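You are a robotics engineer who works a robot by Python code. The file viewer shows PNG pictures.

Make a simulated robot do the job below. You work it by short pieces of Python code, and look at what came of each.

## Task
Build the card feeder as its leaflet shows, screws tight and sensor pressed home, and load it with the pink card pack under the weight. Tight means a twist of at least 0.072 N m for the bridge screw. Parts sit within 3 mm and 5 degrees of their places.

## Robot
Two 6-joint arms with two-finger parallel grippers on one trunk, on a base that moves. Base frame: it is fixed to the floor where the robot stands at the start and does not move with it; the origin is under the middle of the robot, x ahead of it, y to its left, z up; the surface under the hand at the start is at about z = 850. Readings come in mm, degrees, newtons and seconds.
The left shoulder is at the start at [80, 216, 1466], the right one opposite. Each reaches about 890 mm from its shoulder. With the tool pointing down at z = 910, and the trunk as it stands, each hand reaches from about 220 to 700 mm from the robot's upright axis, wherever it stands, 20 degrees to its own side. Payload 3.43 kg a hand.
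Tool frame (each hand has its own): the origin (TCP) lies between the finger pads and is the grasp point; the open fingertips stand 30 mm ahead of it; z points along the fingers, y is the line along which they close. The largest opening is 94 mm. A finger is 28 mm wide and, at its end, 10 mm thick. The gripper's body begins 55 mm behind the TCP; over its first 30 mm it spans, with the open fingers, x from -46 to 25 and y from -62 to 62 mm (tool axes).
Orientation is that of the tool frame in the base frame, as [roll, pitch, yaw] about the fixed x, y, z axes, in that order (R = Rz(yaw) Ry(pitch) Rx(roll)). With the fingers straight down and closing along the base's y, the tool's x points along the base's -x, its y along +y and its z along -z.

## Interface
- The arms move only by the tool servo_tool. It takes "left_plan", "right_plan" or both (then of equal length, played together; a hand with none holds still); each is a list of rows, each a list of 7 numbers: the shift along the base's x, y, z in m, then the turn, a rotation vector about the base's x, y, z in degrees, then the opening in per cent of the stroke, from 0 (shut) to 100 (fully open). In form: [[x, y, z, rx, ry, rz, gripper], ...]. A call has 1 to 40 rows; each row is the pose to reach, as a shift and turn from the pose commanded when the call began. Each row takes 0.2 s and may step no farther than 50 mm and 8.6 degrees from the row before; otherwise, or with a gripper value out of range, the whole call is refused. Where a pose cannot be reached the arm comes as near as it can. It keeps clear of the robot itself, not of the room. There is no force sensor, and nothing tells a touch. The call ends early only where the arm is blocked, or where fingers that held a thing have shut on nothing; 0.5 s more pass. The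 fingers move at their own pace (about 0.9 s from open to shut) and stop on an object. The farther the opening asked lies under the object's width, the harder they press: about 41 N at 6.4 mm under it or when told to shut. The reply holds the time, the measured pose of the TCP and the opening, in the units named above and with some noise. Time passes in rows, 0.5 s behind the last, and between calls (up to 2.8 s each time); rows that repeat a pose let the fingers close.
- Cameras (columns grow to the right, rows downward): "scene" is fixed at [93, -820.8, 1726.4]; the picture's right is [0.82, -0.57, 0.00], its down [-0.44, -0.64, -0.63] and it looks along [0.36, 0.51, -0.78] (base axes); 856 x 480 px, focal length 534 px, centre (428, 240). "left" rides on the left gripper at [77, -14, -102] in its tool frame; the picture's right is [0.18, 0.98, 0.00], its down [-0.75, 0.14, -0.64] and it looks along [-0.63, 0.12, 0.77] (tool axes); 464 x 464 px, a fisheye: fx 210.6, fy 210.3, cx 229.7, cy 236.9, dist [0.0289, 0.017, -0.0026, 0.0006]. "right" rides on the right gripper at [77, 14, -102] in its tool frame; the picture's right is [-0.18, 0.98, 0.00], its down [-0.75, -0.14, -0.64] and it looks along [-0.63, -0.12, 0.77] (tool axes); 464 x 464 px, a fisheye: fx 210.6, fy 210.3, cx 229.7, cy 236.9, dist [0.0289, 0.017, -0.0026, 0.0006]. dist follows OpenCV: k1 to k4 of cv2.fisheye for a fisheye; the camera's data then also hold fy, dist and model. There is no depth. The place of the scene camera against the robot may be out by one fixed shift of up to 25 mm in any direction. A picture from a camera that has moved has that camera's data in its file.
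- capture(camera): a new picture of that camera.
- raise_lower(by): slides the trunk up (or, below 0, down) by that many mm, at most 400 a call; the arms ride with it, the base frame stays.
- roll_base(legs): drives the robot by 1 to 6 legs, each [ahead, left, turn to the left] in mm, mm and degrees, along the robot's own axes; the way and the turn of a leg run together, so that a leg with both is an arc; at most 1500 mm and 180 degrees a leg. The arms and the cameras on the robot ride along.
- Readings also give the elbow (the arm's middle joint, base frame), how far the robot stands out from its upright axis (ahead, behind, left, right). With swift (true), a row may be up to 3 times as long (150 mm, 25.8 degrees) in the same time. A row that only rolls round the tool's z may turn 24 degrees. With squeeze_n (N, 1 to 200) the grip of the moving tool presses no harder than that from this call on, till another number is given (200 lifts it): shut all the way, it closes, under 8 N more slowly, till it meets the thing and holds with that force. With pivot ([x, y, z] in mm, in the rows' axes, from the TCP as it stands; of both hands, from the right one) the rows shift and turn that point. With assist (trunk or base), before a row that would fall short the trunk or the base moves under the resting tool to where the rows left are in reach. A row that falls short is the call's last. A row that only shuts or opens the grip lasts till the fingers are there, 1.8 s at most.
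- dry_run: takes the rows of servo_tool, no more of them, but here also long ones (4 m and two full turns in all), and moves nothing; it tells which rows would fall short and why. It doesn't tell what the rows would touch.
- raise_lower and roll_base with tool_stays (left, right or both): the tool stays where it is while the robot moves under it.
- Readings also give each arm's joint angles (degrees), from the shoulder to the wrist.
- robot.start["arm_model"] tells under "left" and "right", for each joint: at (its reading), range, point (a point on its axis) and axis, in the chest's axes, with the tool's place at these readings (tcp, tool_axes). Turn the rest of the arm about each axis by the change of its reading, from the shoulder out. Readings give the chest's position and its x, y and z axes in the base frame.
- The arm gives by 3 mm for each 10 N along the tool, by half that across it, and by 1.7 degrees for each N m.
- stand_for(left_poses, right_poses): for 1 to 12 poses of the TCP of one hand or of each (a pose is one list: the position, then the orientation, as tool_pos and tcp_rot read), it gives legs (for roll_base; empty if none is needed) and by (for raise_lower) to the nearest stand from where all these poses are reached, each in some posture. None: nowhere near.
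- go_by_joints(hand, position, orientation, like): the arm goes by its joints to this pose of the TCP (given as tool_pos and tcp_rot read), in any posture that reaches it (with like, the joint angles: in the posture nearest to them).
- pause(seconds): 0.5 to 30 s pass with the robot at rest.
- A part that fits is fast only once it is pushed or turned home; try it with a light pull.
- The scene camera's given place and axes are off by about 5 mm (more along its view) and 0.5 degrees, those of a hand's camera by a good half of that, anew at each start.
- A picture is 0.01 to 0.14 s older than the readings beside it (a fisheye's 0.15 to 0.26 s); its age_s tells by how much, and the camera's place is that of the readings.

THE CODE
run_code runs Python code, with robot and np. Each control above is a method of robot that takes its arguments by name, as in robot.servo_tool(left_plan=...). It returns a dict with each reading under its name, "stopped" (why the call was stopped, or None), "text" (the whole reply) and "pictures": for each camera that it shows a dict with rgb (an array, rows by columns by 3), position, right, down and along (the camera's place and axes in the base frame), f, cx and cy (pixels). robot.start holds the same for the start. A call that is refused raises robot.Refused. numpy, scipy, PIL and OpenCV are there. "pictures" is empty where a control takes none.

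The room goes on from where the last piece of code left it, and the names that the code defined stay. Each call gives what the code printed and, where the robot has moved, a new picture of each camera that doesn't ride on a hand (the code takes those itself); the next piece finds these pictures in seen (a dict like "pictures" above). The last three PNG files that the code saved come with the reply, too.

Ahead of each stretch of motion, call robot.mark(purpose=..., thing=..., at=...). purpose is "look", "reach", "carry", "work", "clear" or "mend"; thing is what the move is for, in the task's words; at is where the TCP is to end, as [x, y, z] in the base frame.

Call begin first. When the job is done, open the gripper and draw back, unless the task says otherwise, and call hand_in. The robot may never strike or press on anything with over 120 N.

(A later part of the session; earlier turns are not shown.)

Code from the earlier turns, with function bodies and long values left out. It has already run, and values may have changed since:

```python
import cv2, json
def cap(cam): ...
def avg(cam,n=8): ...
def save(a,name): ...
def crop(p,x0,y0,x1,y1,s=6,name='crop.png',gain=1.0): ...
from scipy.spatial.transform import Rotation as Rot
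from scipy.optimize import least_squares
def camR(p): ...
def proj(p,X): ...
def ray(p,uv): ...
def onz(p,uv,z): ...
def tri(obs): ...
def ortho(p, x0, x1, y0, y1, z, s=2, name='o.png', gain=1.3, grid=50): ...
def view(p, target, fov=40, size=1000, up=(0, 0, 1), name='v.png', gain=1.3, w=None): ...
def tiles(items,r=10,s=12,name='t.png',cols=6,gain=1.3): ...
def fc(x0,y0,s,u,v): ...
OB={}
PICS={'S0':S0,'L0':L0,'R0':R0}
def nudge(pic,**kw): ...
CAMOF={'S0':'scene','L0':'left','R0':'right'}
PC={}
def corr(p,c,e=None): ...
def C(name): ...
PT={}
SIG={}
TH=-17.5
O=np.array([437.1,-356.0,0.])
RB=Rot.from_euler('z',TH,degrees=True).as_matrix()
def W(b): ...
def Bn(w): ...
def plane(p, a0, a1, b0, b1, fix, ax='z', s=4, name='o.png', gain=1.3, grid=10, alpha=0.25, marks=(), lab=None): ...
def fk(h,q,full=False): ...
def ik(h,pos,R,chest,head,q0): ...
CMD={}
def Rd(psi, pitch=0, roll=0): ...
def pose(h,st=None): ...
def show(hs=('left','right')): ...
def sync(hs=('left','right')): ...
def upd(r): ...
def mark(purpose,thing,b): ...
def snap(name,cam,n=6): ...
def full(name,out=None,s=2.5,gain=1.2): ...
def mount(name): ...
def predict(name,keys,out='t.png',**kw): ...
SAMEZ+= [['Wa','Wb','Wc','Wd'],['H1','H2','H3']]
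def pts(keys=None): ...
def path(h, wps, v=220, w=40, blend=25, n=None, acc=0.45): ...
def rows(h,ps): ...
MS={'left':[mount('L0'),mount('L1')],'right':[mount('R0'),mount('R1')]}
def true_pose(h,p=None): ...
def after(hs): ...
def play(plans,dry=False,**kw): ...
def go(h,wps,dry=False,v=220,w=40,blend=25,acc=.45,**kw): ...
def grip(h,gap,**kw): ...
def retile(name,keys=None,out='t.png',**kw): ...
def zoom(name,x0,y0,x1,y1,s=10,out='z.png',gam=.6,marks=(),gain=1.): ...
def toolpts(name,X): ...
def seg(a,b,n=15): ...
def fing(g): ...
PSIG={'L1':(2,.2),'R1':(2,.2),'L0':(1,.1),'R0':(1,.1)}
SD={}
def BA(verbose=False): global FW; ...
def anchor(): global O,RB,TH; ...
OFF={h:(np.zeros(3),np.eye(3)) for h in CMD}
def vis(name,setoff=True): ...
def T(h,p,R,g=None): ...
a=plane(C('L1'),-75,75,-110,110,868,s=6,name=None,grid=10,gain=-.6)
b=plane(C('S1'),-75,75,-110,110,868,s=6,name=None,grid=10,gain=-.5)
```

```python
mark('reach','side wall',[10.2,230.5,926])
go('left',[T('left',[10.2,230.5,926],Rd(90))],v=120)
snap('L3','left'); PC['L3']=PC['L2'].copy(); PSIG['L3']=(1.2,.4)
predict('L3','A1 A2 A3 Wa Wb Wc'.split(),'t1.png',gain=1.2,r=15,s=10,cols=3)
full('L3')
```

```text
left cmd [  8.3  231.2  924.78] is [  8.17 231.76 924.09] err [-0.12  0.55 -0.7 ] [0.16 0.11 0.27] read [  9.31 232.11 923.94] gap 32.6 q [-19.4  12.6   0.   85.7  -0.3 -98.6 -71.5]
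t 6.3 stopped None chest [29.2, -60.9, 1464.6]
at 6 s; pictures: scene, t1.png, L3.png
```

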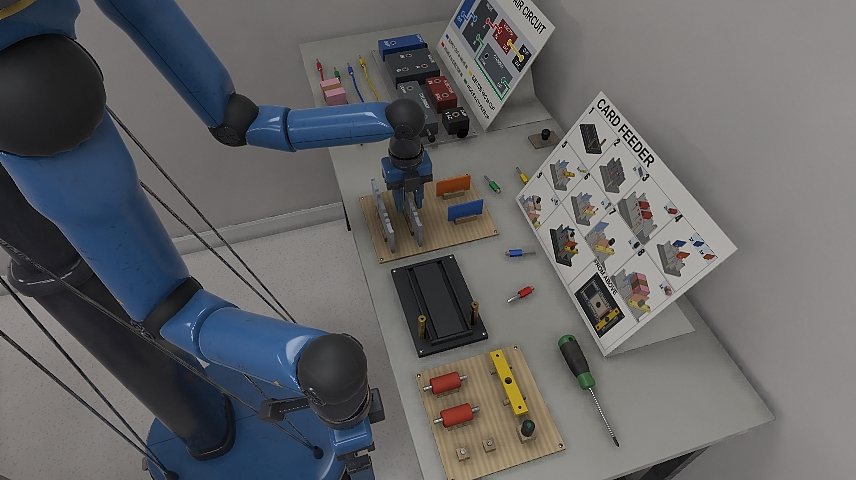

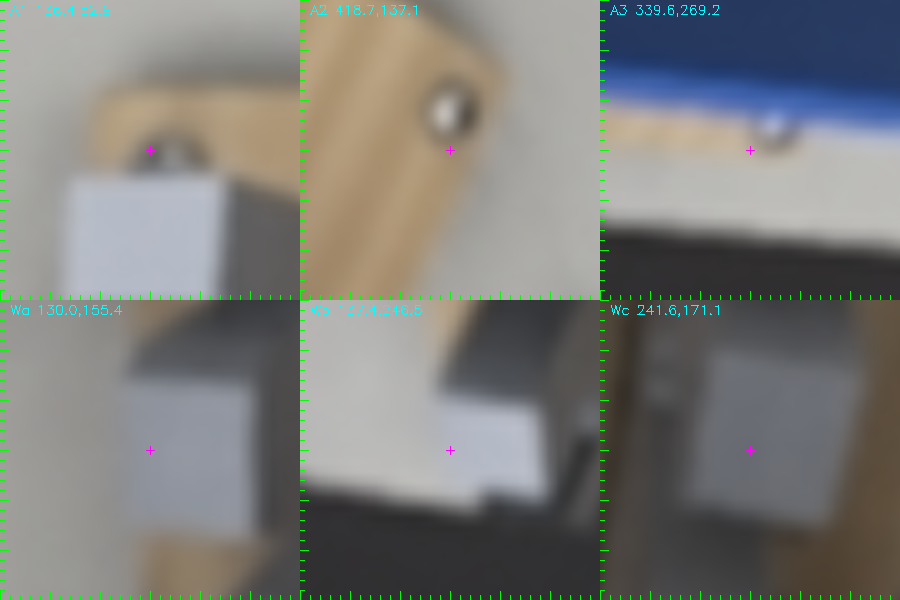

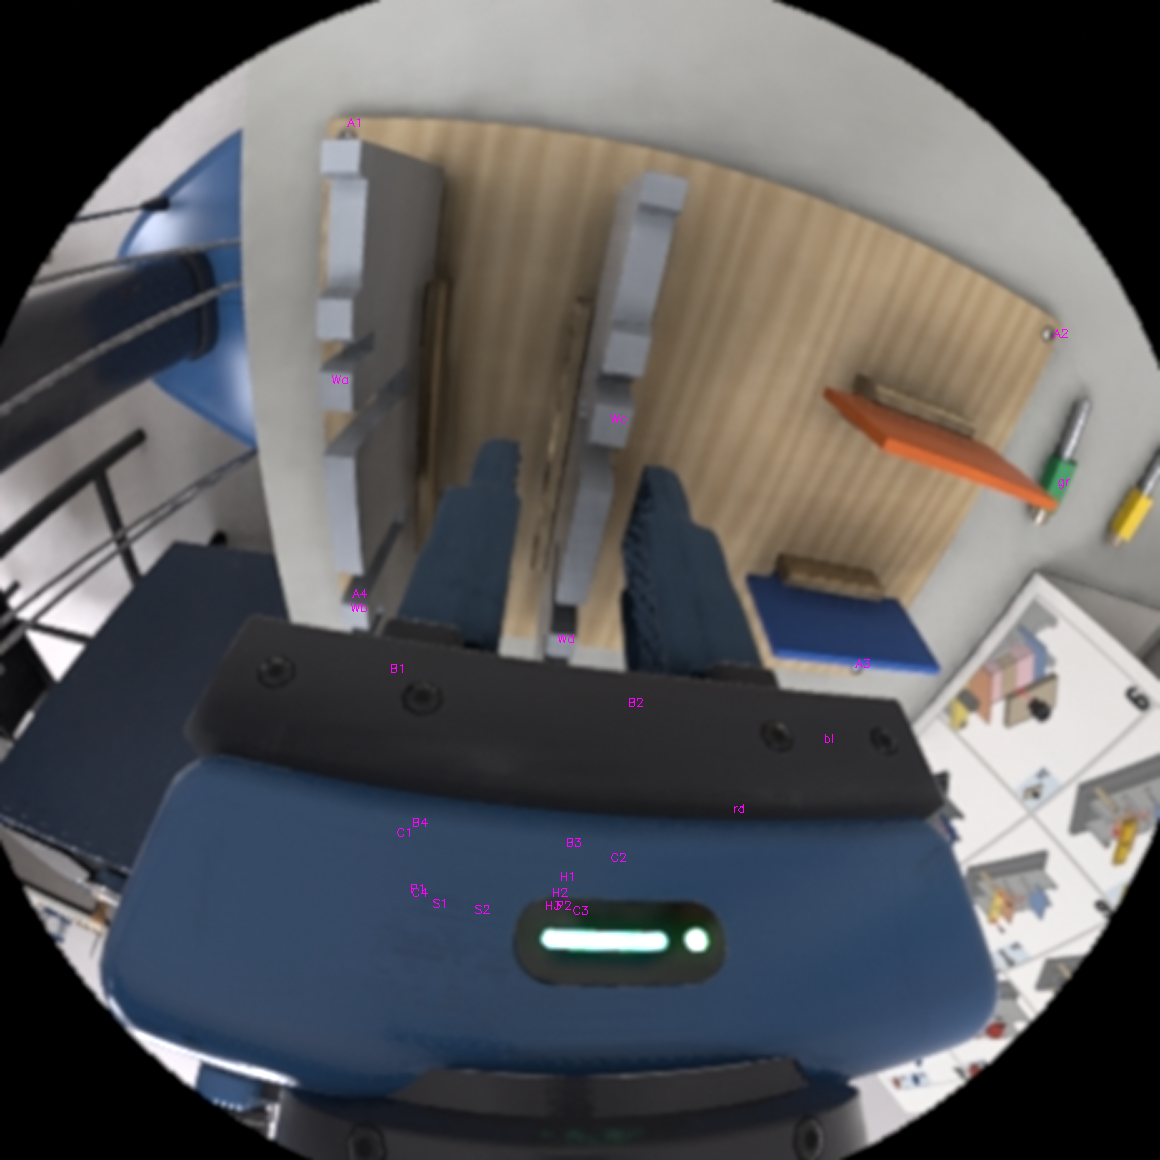

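```python
nudge('L3',A1=(1.9,2),A2=(0,-3.7),A3=(2.4,-2),Wa=(4,.7),Wb=(4.4,-.3),Wc=(2.5,-1.1))
def pnp(name,quiet=False):
    o=OB[name]; X=np.array([PT[k] for k in o]); U=np.array(list(o.values())); s=np.array([SIG.get(k,.35) for k in o])[:,None]
    f=lambda e:np.r_[((proj(corr(PICS[name],CAMOF[name],e),X)-U)/s).ravel(),e/np.repeat(PSIG.get(name,(1.5,.5)),3)]
    PC[name]=least_squares(f,np.zeros(6),loss='soft_l1',f_scale=2).x
    print(' '.join('%s(%.1f,%.1f)'%(k,*e) for k,e in zip(o,proj(C(name),X)-U)))
pnp('L3'); _=vis('L3'); print(CMD['left'][0],Rot.from_matrix(CMD['left'][1]).as_euler('xyz',degrees=True))
snap('L3b','left'); print(PICS['L3']['position'],PICS['L3b']['position'],PICS['L3']['right']*100,PICS['L3b']['right']*100)
save(cv2.resize(128+3*(PICS['L3']['rgb']-PICS['L3b']['rgb']),None,fx=2,fy=2),'d.png')
```

```text
A1(-0.5,0.2) A2(0.1,0.6) A3(0.3,-0.3) Wa(-0.0,-0.1) Wb(-0.0,-0.0) Wc(0.1,0.0)
L3 seen tcp [  7.95 230.91 927.27] psi 89.28 lean [-0.1   0.22] tip [  7.9  231.03 897.27] | vs reading [-0.22 -0.84  3.18] [-0.14  0.    0.05]
[  8.3  231.2  924.78] [179.99  -0.2   88.96]
[ 528.5  -60.6 1025.7] [ 528.5  -60.6 1025.7] [ 99.09 -13.44  -0.16] [ 99.09 -13.44  -0.16]
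at 6 s; pictures: d.png
```

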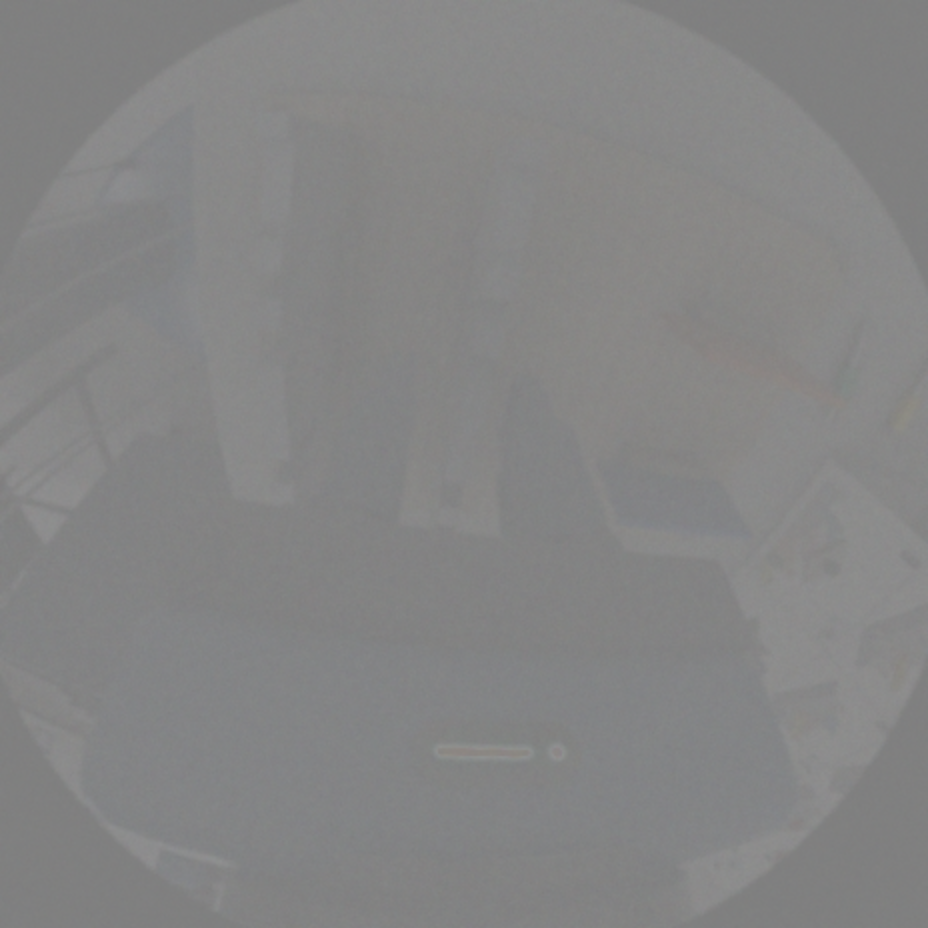

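```python
def rest(s=.5,hs=()):
    upd(robot.pause(seconds=s)); after(hs)
rest(hs=['left'])
snap('L3c','left'); print(PICS['L3']['position'],PICS['L3c']['position'],PICS['L3']['right']*100,PICS['L3c']['right']*100)
save(cv2.resize(128+3*(PICS['L3']['rgb']-PICS['L3c']['rgb']),None,fx=2,fy=2),'d.png')
```

```text
left cmd [  8.3  231.2  924.78] is [  8.25 231.93 924.3 ] err [-0.05  0.73 -0.49] [0.14 0.07 0.29] read [  9.19 232.17 924.24] gap 32.6 q [-19.4  12.6   0.   85.9  -0.3 -98.6 -71.5]
t 6.8 stopped None chest [29.2, -60.9, 1464.6]
[ 528.5  -60.6 1025.7] [ 528.3  -60.4 1025.9] [ 99.09 -13.44  -0.16] [ 99.09 -13.43  -0.08]
at 7 s; pictures: scene, d.png
```

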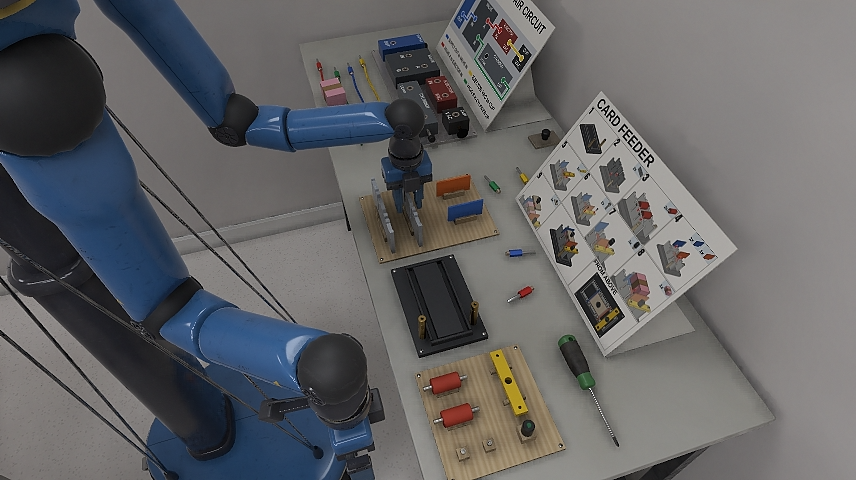

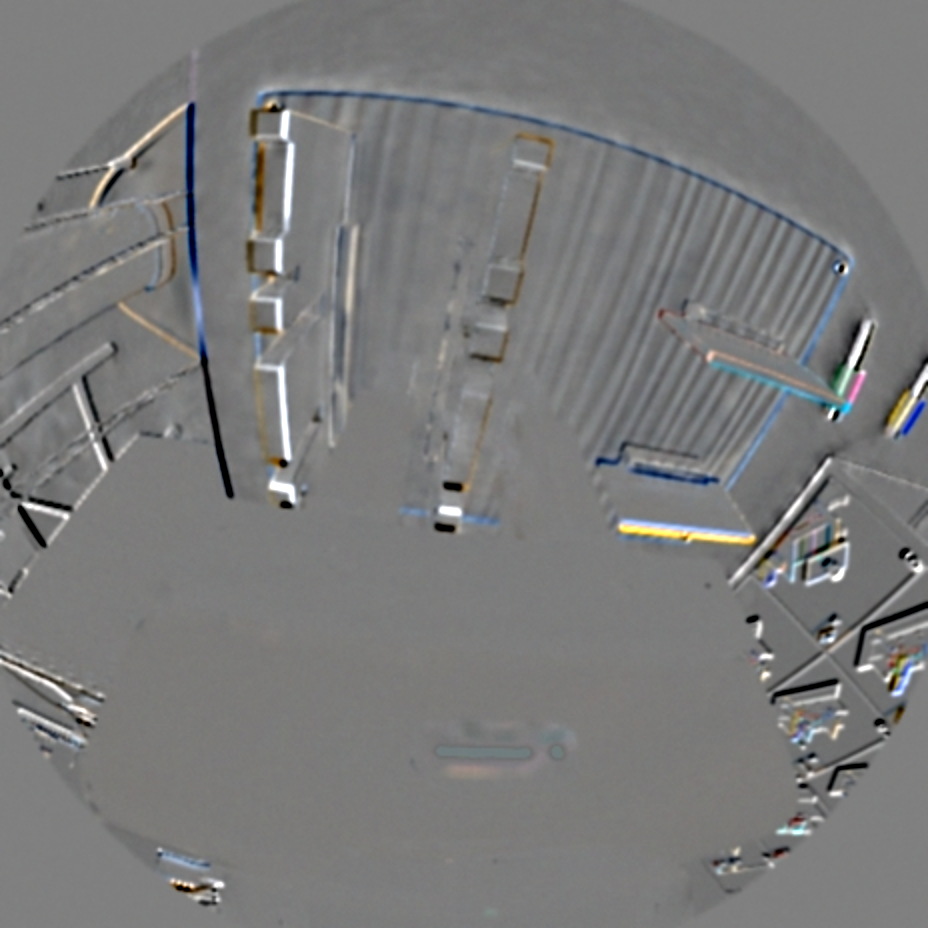

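```python
def track(a,b,keys=None,r=9,sr=10):
    # carry picked landmarks from picture a to picture b by template match
    OB.setdefault(b,{}); s=5
    def patch(p,uv,r):
        g=np.arange(-r*s,r*s+1)/s; U,V=np.meshgrid(uv[0]+g,uv[1]+g)
        return cv2.remap(p['rgb'].astype(np.float32),U.astype(np.float32),V.astype(np.float32),cv2.INTER_CUBIC)
    for k in (keys.split() if keys else list(OB[a])):
        uv=np.array(OB[a][k]); m=cv2.matchTemplate(patch(PICS[b],uv,r+sr),patch(PICS[a],uv,r),cv2.TM_CCOEFF_NORMED)
        _,mx,_,l=cv2.minMaxLoc(m); OB[b][k]=tuple(uv+np.array(l)/s-sr)
track('L3','L3c','A2 Wa Wb Wc'); 
for k in ['L1','L2','L3']: PSIG[k]=(3,1.)
PSIG['L1']=(1.5,.2)
for k in ['L0','R0','R1']: PSIG[k]=(.25,.07)
PSIG['L3c']=(.25,.07)
PT.update(We=W([-49.6,312.4,922.6]),Wf=W([10.2,312.4,922.6]))
for n in ['L2','L3c']:
    if n=='L3c': PSIG[n]=(3,1); pnp(n); PSIG[n]=(.25,.07)
    for k in ['We','Wf']: OB[n][k]=tuple(proj(C(n),PT[k]))
tiles([(k,C('L3c'),OB['L3c'][k]) for k in OB['L3c']]+[(k,C('L2'),OB['L2'][k]) for k in ['We','Wf']],r=15,s=10,cols=4)
```

```text
A2(0.0,0.1) Wa(0.0,-0.0) Wb(0.0,0.1) Wc(-0.0,-0.0)
at 7 s; pictures: t.png
```

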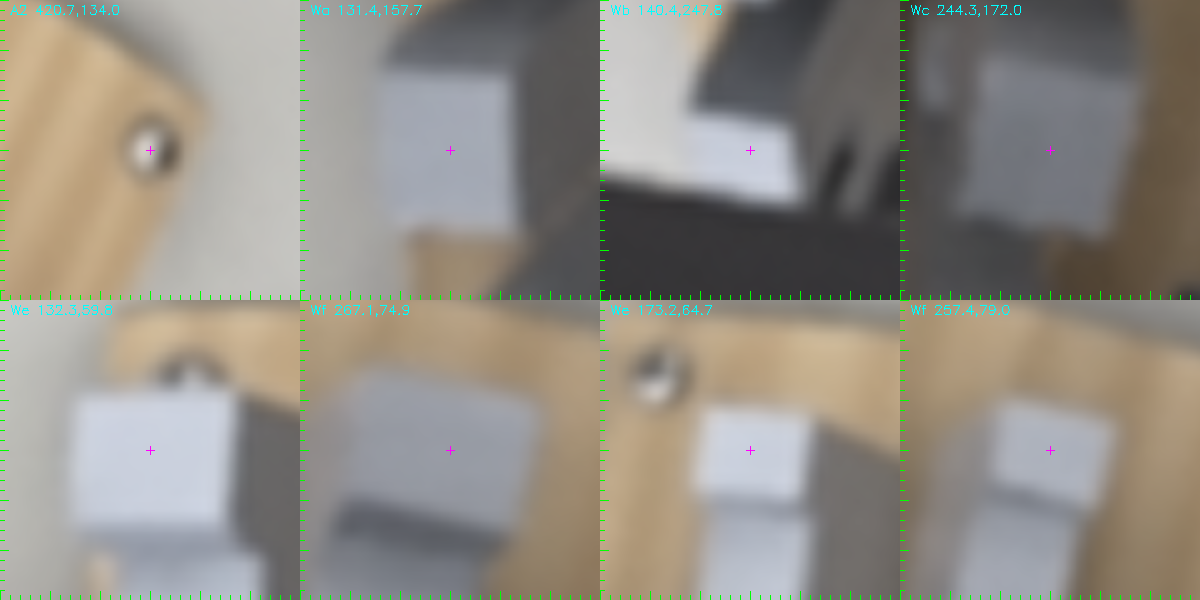

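```python
nudge('L3c',Wb=(-.5,.5),Wc=(-.1,-.3),We=(.1,.8),Wf=(-1.4,0)); nudge('L2',We=(.4,.2),Wf=(.2,.3))
SAMEZ[-2]+=['We','Wf']; SIG['We']=SIG['Wf']=.25
BA(True); anchor(); pts()
for n in ['L0','R0','R1','L3c']: _=vis(n,n=='L3c')
print(CMD['left'][0])
```

```text
cost 27.47175023091269 213 FW [ 0.99  0.2  13.67 30.  ] [0.22 0.4  0.21 0.3 ]
scene [  8.28 -12.35 -10.56   0.96  -0.22   0.18] [2.65 2.49 2.09 0.13 0.14 0.11] 
left [ 1.29  3.48  4.29 -0.02 -0.09 -0.18] [0.3  0.59 0.77 0.12 0.1  0.09] [-5.09  2.27  1.06]
right [ 1.02  2.51  1.2  -0.08 -0.09  0.12] [0.33 0.65 0.72 0.16 0.09 0.08] [-2.84  0.5  -0.68]
fingers [ 0.08  0.05  0.02  0.04 -0.01  0.66  0.05 -0.34 -0.36 -0.02 -0.    0.14 -0.04  0.3  -0.03  0.1   0.09 -0.09  0.08 -0.27]
L0 [ 0.04 -0.03 -0.03  0.02  0.01  0.03] A1(0.0,0.3) A2(0.6,0.2) A3(0.2,-0.2) B2(-0.3,-0.2) up(-0.0,0.1) dn(-0.0,0.1) vac(0.0,-0.0) tr(-0.1,0.0) tg(-0.0,-0.0) tb(0.1,-0.0) bl(-0.1,-0.4) rd(-0.2,-0.0) Wa(-0.3,-0.0) Wb(-0.0,-0.0) Wc(0.1,0.1) Wd(0.1,-0.1)
R0 [-0.05  0.05  0.09 -0.02 -0.03  0.03] C1(0.2,0.0) C4(0.1,-0.0) B4(-0.1,0.1) P1(-0.1,0.0) A4(0.0,0.1) A1(0.1,0.2) S1(0.1,-0.1) S2(0.0,0.1) Wa(-0.2,-0.0) Wb(0.1,-0.1) Wc(0.0,0.1) Wd(-0.1,-0.0)
L1 [ 1.02  0.68  0.49 -0.02 -0.01 -0.08] A2(-0.1,0.0) A3(-0.1,-0.1) A4(-0.1,-0.1) B1(0.0,-0.1) B2(0.3,-0.1) B3(0.1,0.3) P2(-0.0,-0.1) C2(0.1,0.0) C3(0.0,-0.1) rd(0.0,-0.0) bl(0.1,-0.1) gr(-0.2,0.3) up(-0.2,-0.1) dn(0.1,-0.0) vac(-0.1,0.0) tb(-0.0,0.1) tg(-0.1,-0.0) H1(0.1,0.1) H2(-0.0,0.1) H3(-0.1,-0.0) Wa(0.1,0.1) Wb(0.1,-0.0) Wc(-0.1,0.0) Wd(-0.0,-0.0)
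R1 [ 0.01 -0.09 -0.05  0.03  0.01 -0.01] C4(-0.1,0.0) S1(-0.2,0.0) P1(0.1,-0.1) B1(-0.0,-0.0) B2(-0.1,-0.2) A4(0.2,0.1) A3(-0.1,0.3)
L2 [-0.16  0.8  -0.87 -0.04  0.81 -0.84] A1(0.2,-0.1) A2(-0.0,0.2) A3(-0.2,-0.0) A4(0.0,-0.0) B2(0.4,0.1) Wa(-0.0,-0.1) Wb(0.0,-0.1) Wc(0.1,0.1) Wd(0.1,0.1) gr(-0.2,-0.3) We(-0.2,-0.0) Wf(-0.1,0.0)
L3 [-0.59  1.85 -2.6   0.02  0.11 -0.05] A1(-0.2,0.2) A2(-0.0,0.3) A3(0.2,-0.2) Wa(0.0,0.0) Wb(-0.1,-0.1) Wc(0.1,0.0)
L3c [ 0.03  0.05  0.01 -0.03  0.01 -0.03] A2(-0.0,-0.1) Wa(-0.1,-0.1) Wb(0.2,0.3) Wc(-0.3,-0.1) We(0.1,0.0) Wf(0.1,-0.0)
O [ 440.98 -356.16   -0.37] TH -17.543243768383235
A1 [-77.79 323.75 855.07]; A2 [178.69 323.58 855.07]; A3 [178.54 137.09 855.09]; A4 [-78.25 137.34 855.07]; B1 [-60.87  95.74 861.  ]; B2 [ 60.62  95.35 861.  ]; B3 [ 60.93 -95.66 861.01]; B4 [-60.67 -95.43 861.  ]; C1 [ -78.33 -137.53  855.08]; C2 [ 108.16 -137.29  855.08]; C3 [ 108.31 -323.91  855.08]; C4 [ -77.92 -323.13  855.08]; P1 [-49.48 -65.87 922.89]; P2 [ 50.39 -65.6  922.88]; S1 [ -49.96 -290.35  873.14]; S2 [  -4.94 -290.76  873.13]; bl [197.13  68.95 855.6 ]; dn [130.19 644.55 899.97]; gr [228.33 267.51 855.61]; rd [175.23 -28.39 855.6 ]; tb [  4.51 519.97 855.31]; tg [-37.46 510.02 855.31]; tr [-79.86 569.55 855.31]; up [130.2  515.06 899.97]; vac [209.84 499.98 899.77]; H1 [  65.29 -149.94  872.07]; H2 [  65.48 -200.04  872.06]; H3 [  65.35 -250.28  872.05]; Wa [-49.7  263.85 922.92]; Wb [-49.77 197.88 922.89]; Wc [ 10.22 263.92 922.92]; Wd [ 10.11 197.97 922.89]; We [-49.74 312.67 922.91]; Wf [ 10.16 312.63 922.9 ]; 
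L0 seen tcp [  91.85  358.28 1156.28] psi 197.50 lean [-0.03  0.02] tip [  91.84  358.29 1126.28] | vs reading [-0.1   0.02 -0.03] [ 0.01  0.03 -0.02]
R0 seen tcp [-140.64 -111.72  999.38] psi 197.57 lean [ 0.09 -0.16] tip [-140.59 -111.8   969.38] | vs reading [ 0.15 -0.09 -0.01] [-0.   -0.02 -0.04]
R1 seen tcp [-206.51 -261.64  998.75] psi 180.21 lean [ 0.01 -0.18] tip [-206.51 -261.74  968.75] | vs reading [-0.15  0.06 -0.06] [0.01 0.03 0.02]
L3c seen tcp [  7.82 231.02 924.78] psi 89.22 lean [-0.07  0.31] tip [  7.78 231.19 894.78] | vs reading [ 0.06 -0.08  0.05] [-0.03  0.01  0.03]
[  7.81 230.37 925.21]
at 7 s; pictures: none, as the robot has not moved
```

```python
OFF={h:(np.zeros(3),np.eye(3)) for h in CMD}
go('left',[([10.1,230.4,925.2],Rd(89.9),0)])
mark('carry','side wall',[30.3,0,930])
go('left',[([10.1,230.4,968],None,None),([30.3,0,968],None,None),([30.3,0,948],None,None)],v=180,blend=20)
rest(hs=['left'])
def look(name,cam,keys='',**kw):
    snap(name,cam); PSIG[name]=(.25,.07); PC[name]=np.zeros(6); full(name)
    if keys: predict(name,keys.split(),'t_'+name+'.png',**kw)
look('L4','left','B1 B2 A4 A3 P1 Wa Wb',cols=4)
snap('S4','scene'); crop(PICS['S4'],370,200,520,370,6,'c1.png',1.4)
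```

```text
left cmd [ 10.1 230.4 925.2] is [ 10.41 231.95 924.36] err [ 0.31  1.55 -0.84] [0.03 0.24 0.13] read [ 10.96 232.79 925.87] gap 11.7 q [-19.1  12.9   0.   85.3   0.1 -98.4 -71. ]
t 7.6 stopped None chest [29.2, -60.9, 1464.6]
left cmd [ 30.3   0.  948. ] is [ 31.56   0.65 947.7 ] err [ 1.26  0.65 -0.3 ] [-0.15  0.17  0.22] read [ 31.2    1.23 947.67] gap 11.7 q [-40.7  38.9   0.   48.    0.3 -86.9 -49.3]
t 10.3 stopped None chest [29.3, -60.6, 1464.6]
left cmd [ 30.3   0.  948. ] is [ 31.54   0.28 947.34] err [ 1.24  0.28 -0.66] [-0.11  0.17  0.21] read [ 31.13   0.78 947.27] gap 11.7 q [-40.8  38.9   0.   47.8   0.3 -86.9 -49.3]
t 10.8 stopped None chest [29.3, -60.9, 1464.6]
at 11 s; pictures: scene, L4.png, t_L4.png, c1.png
```

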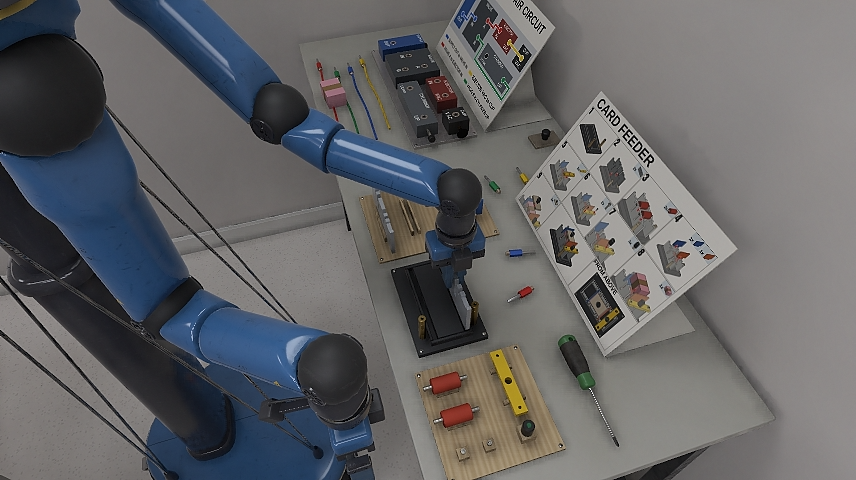

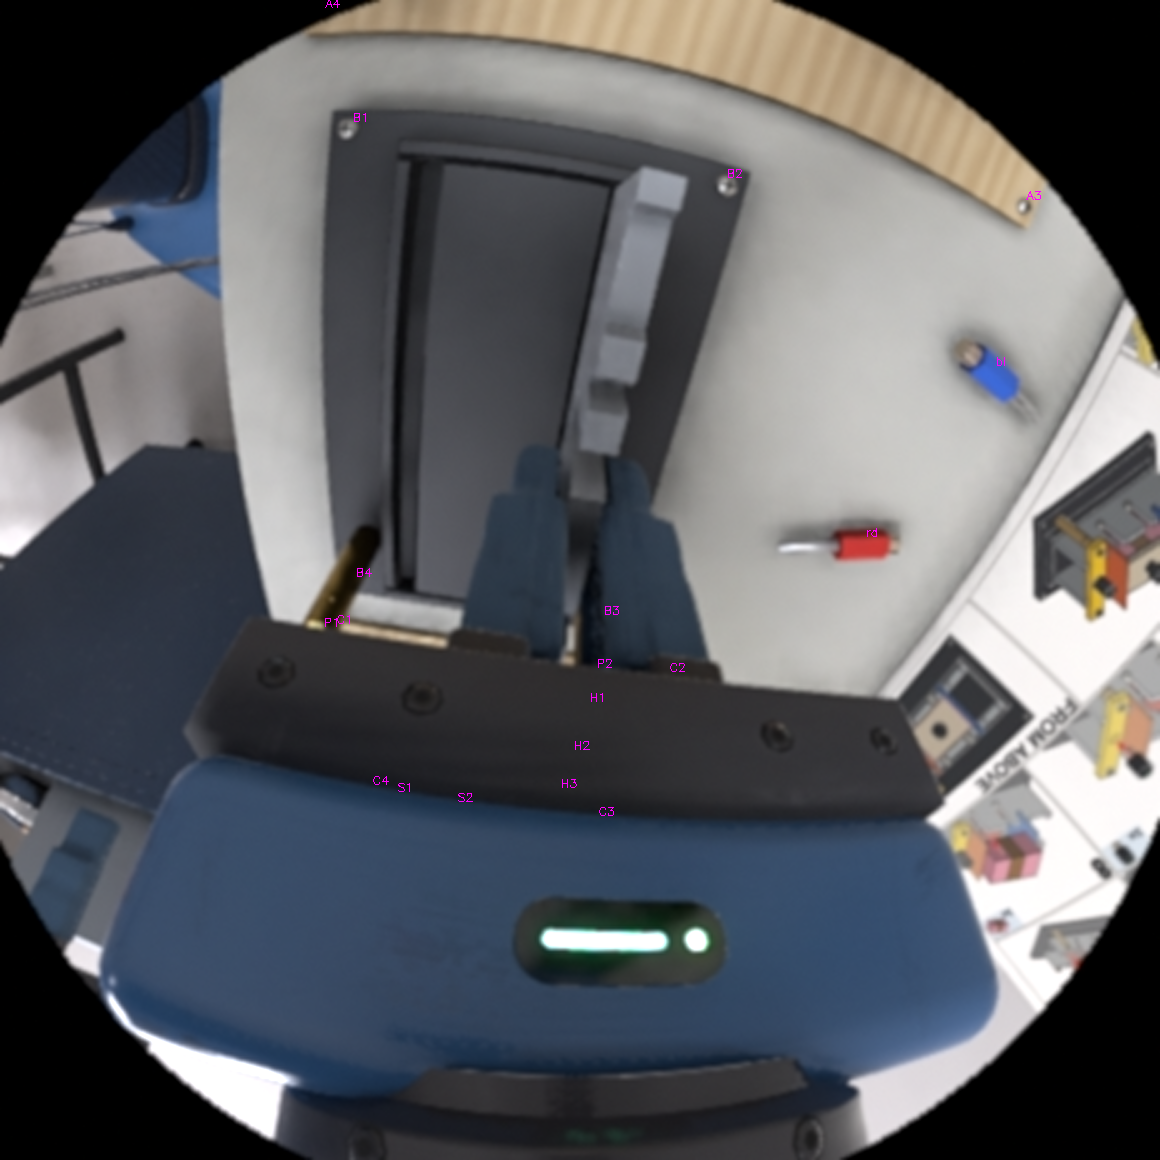

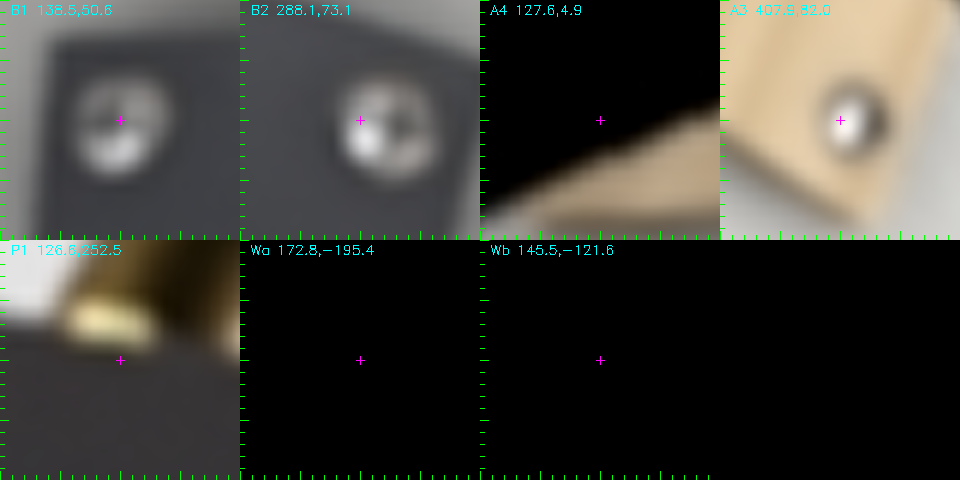

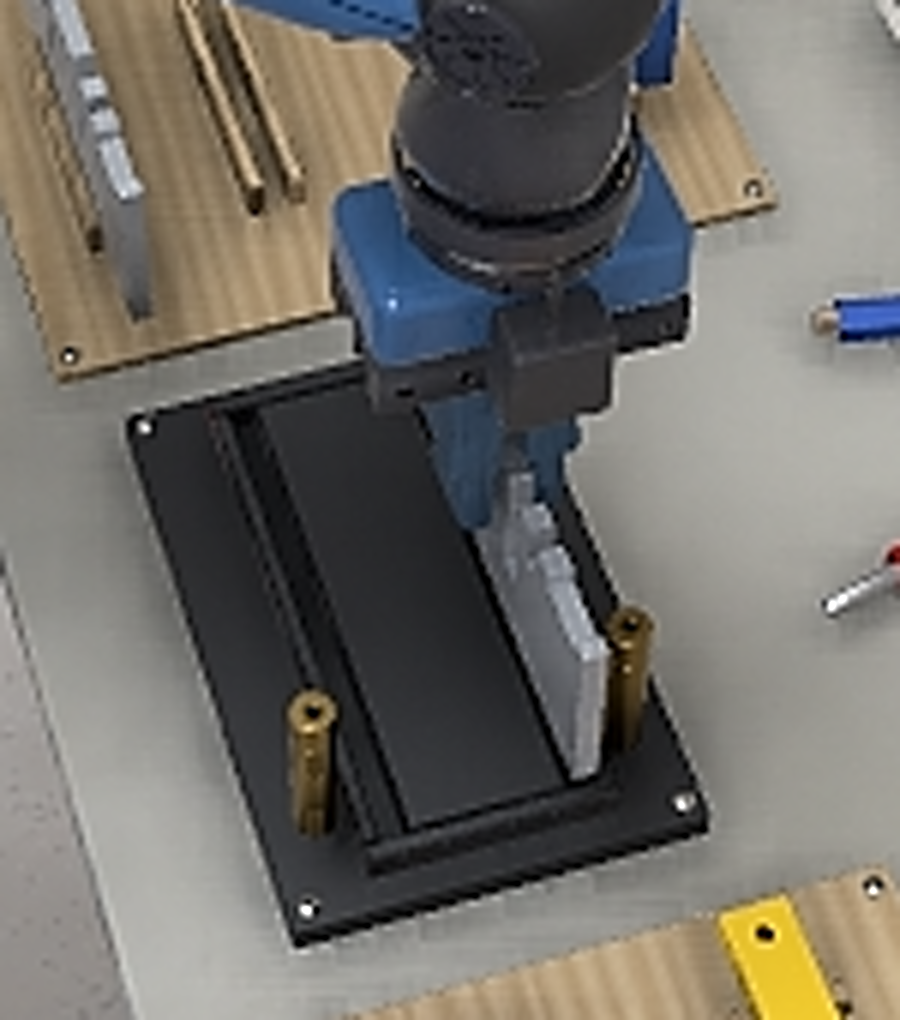

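```python
nudge('L4',A4=None,P1=None,Wa=None,Wb=None,B1=(0,.3),B2=(2.4,.7),A3=(1.2,.2))
BA(); anchor(); pts('B1 B2 B3 B4 P1 P2 Wa Wb'); _=vis('L4',False)
_=zoom('L4',200,55,300,200,9,'z1.png',gam=.7)
_=zoom('L4',180,160,290,275,9,'z2.png',gam=.5)
a=plane(C('L4'),-75,75,-110,110,868,s=7,name='o1.png',grid=10,gain=-.6)
```

```text
cost 32.79461005822436 219 FW [ 0.91  0.05 13.61 30.  ] [0.21 0.39 0.21 0.3 ]
scene [  8.35 -13.3  -11.38   0.92  -0.2    0.12] [2.63 2.46 2.02 0.13 0.13 0.1 ] 
left [ 1.34  3.37  4.37 -0.05 -0.09 -0.25] [0.29 0.58 0.76 0.12 0.1  0.08] [-5.05  2.32  1.18]
right [ 1.06  2.33  1.21 -0.17 -0.11  0.11] [0.32 0.64 0.71 0.16 0.09 0.08] [-2.72  0.57 -0.56]
O [ 441.4  -356.48   -0.06] TH -17.49071656744058
B1 [-61.27  95.57 861.01]; B2 [ 61.2  95.4 861. ]; B3 [ 60.96 -95.62 861.01]; B4 [-60.88 -95.36 860.99]; P1 [-49.65 -65.68 922.68]; P2 [ 50.39 -65.5  922.68]; Wa [-49.69 264.01 922.68]; Wb [-49.76 198.04 922.64]; 
L4 seen tcp [ 30.75   0.44 946.89] psi 90.04 lean [-0.22 -0.11] tip [ 30.64   0.38 916.89] | vs reading [-0.28  0.02 -0.14] [-0.    0.05 -0.01]
at 11 s; pictures: z1.png, z2.png, o1.png
```

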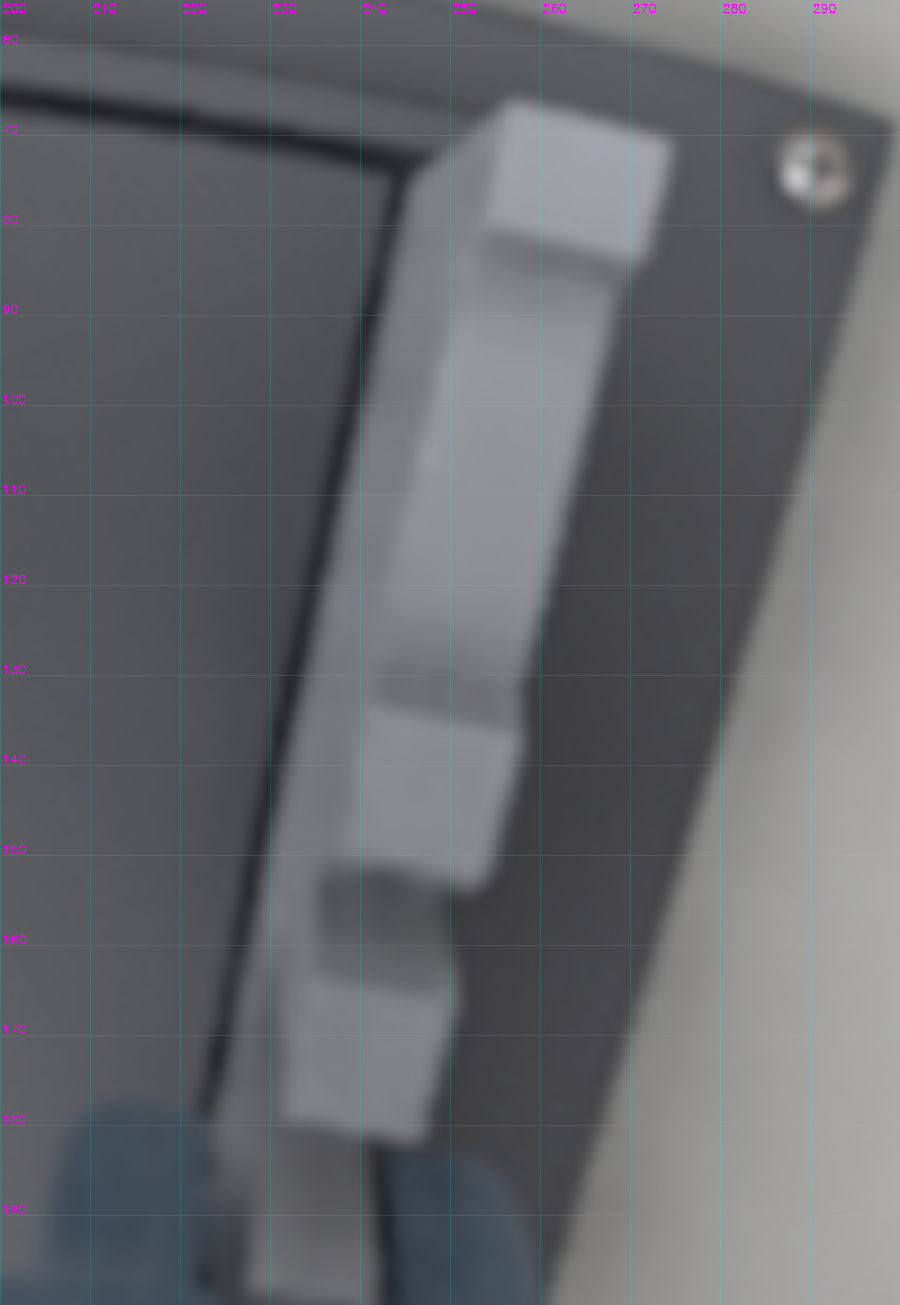

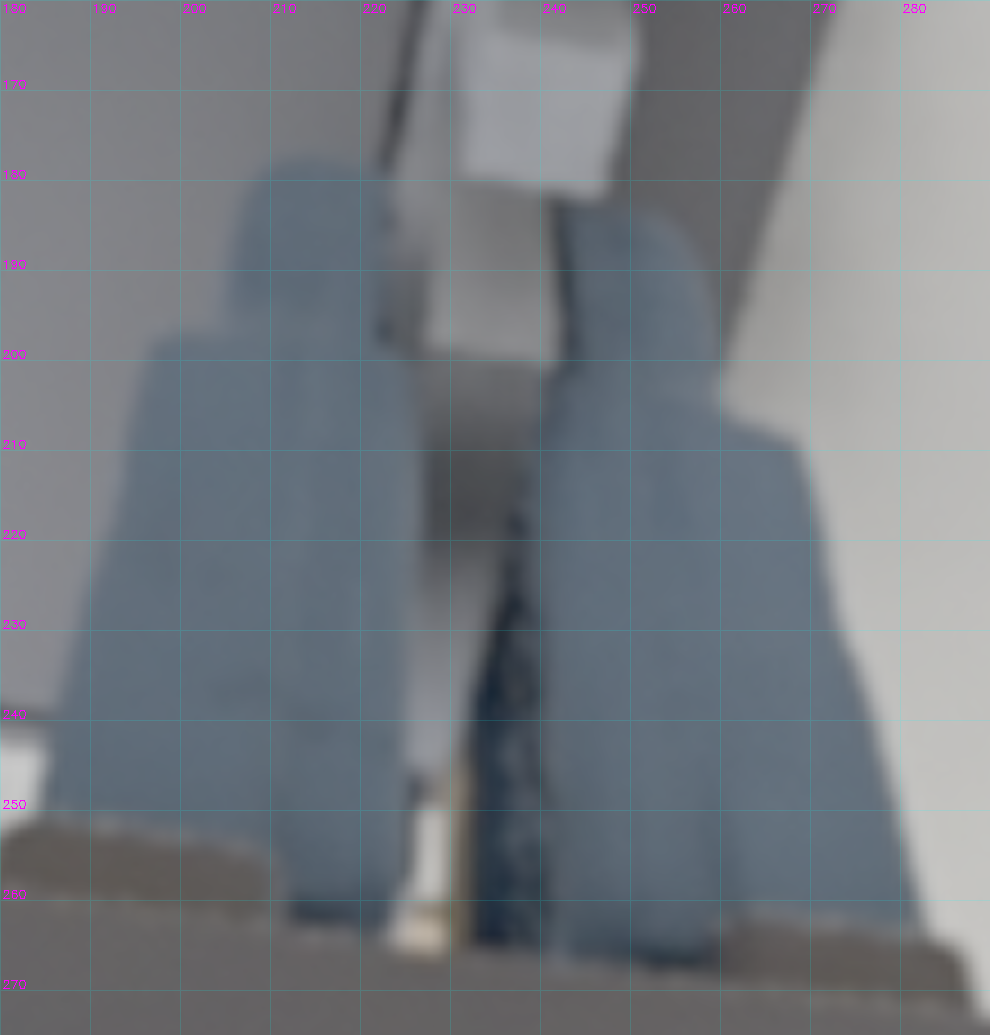

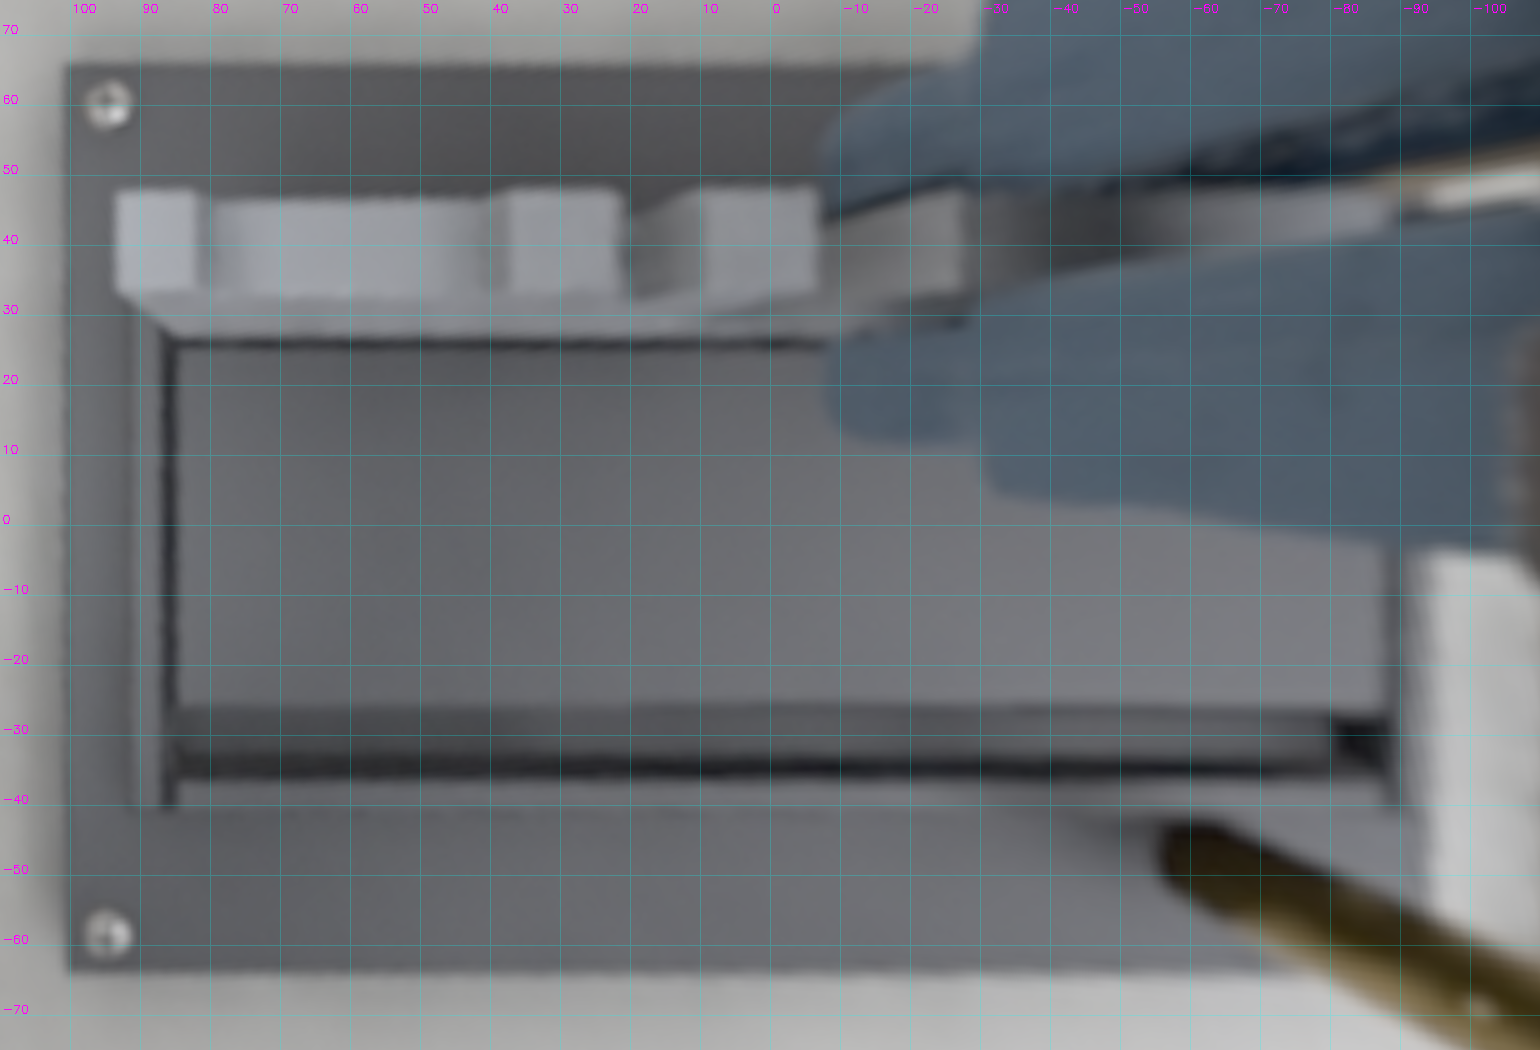

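```python
def rel(h,d,rz=0,g=None,rv=None):
    R=Rot.from_rotvec(np.radians(rv if rv is not None else [0,0,rz])).as_matrix()@CMD[h][1]
    return (CMD[h][0]+np.array(d,float),R,g)
go('left',[rel('left',[-.6,.4,-19])],v=35)
rest(hs=['left'])
look('L5','left')
a=plane(C('L5'),-75,75,-110,110,871,s=7,name='o1.png',grid=10,gain=-.6)
save(cv2.resize(128+3*(PICS['L5']['rgb']-PICS['L4']['rgb'])[40:280,150:330],None,fx=4,fy=4),'d.png')
```

```text
left cmd [ 29.2    0.55 928.69] is [ 31.31   1.7  929.88] err [2.11 1.15 1.19] [-0.09  0.21  0.08] read [ 30.91   2.07 928.96] gap 11.7 q [-40.8  40.    0.   42.9   0.2 -83.  -49.4]
t 11.9 stopped None chest [28.9, -60.8, 1464.7]
left cmd [ 29.2    0.55 928.69] is [ 31.22   1.76 929.82] err [2.02 1.21 1.12] [-0.1   0.13  0.11] read [ 30.91   2.07 928.96] gap 11.7 q [-40.8  39.9   0.   43.    0.2 -83.  -49.3]
t 12.4 stopped None chest [29.0, -60.7, 1464.6]
at 12 s; pictures: scene, L5.png, o1.png, d.png
```

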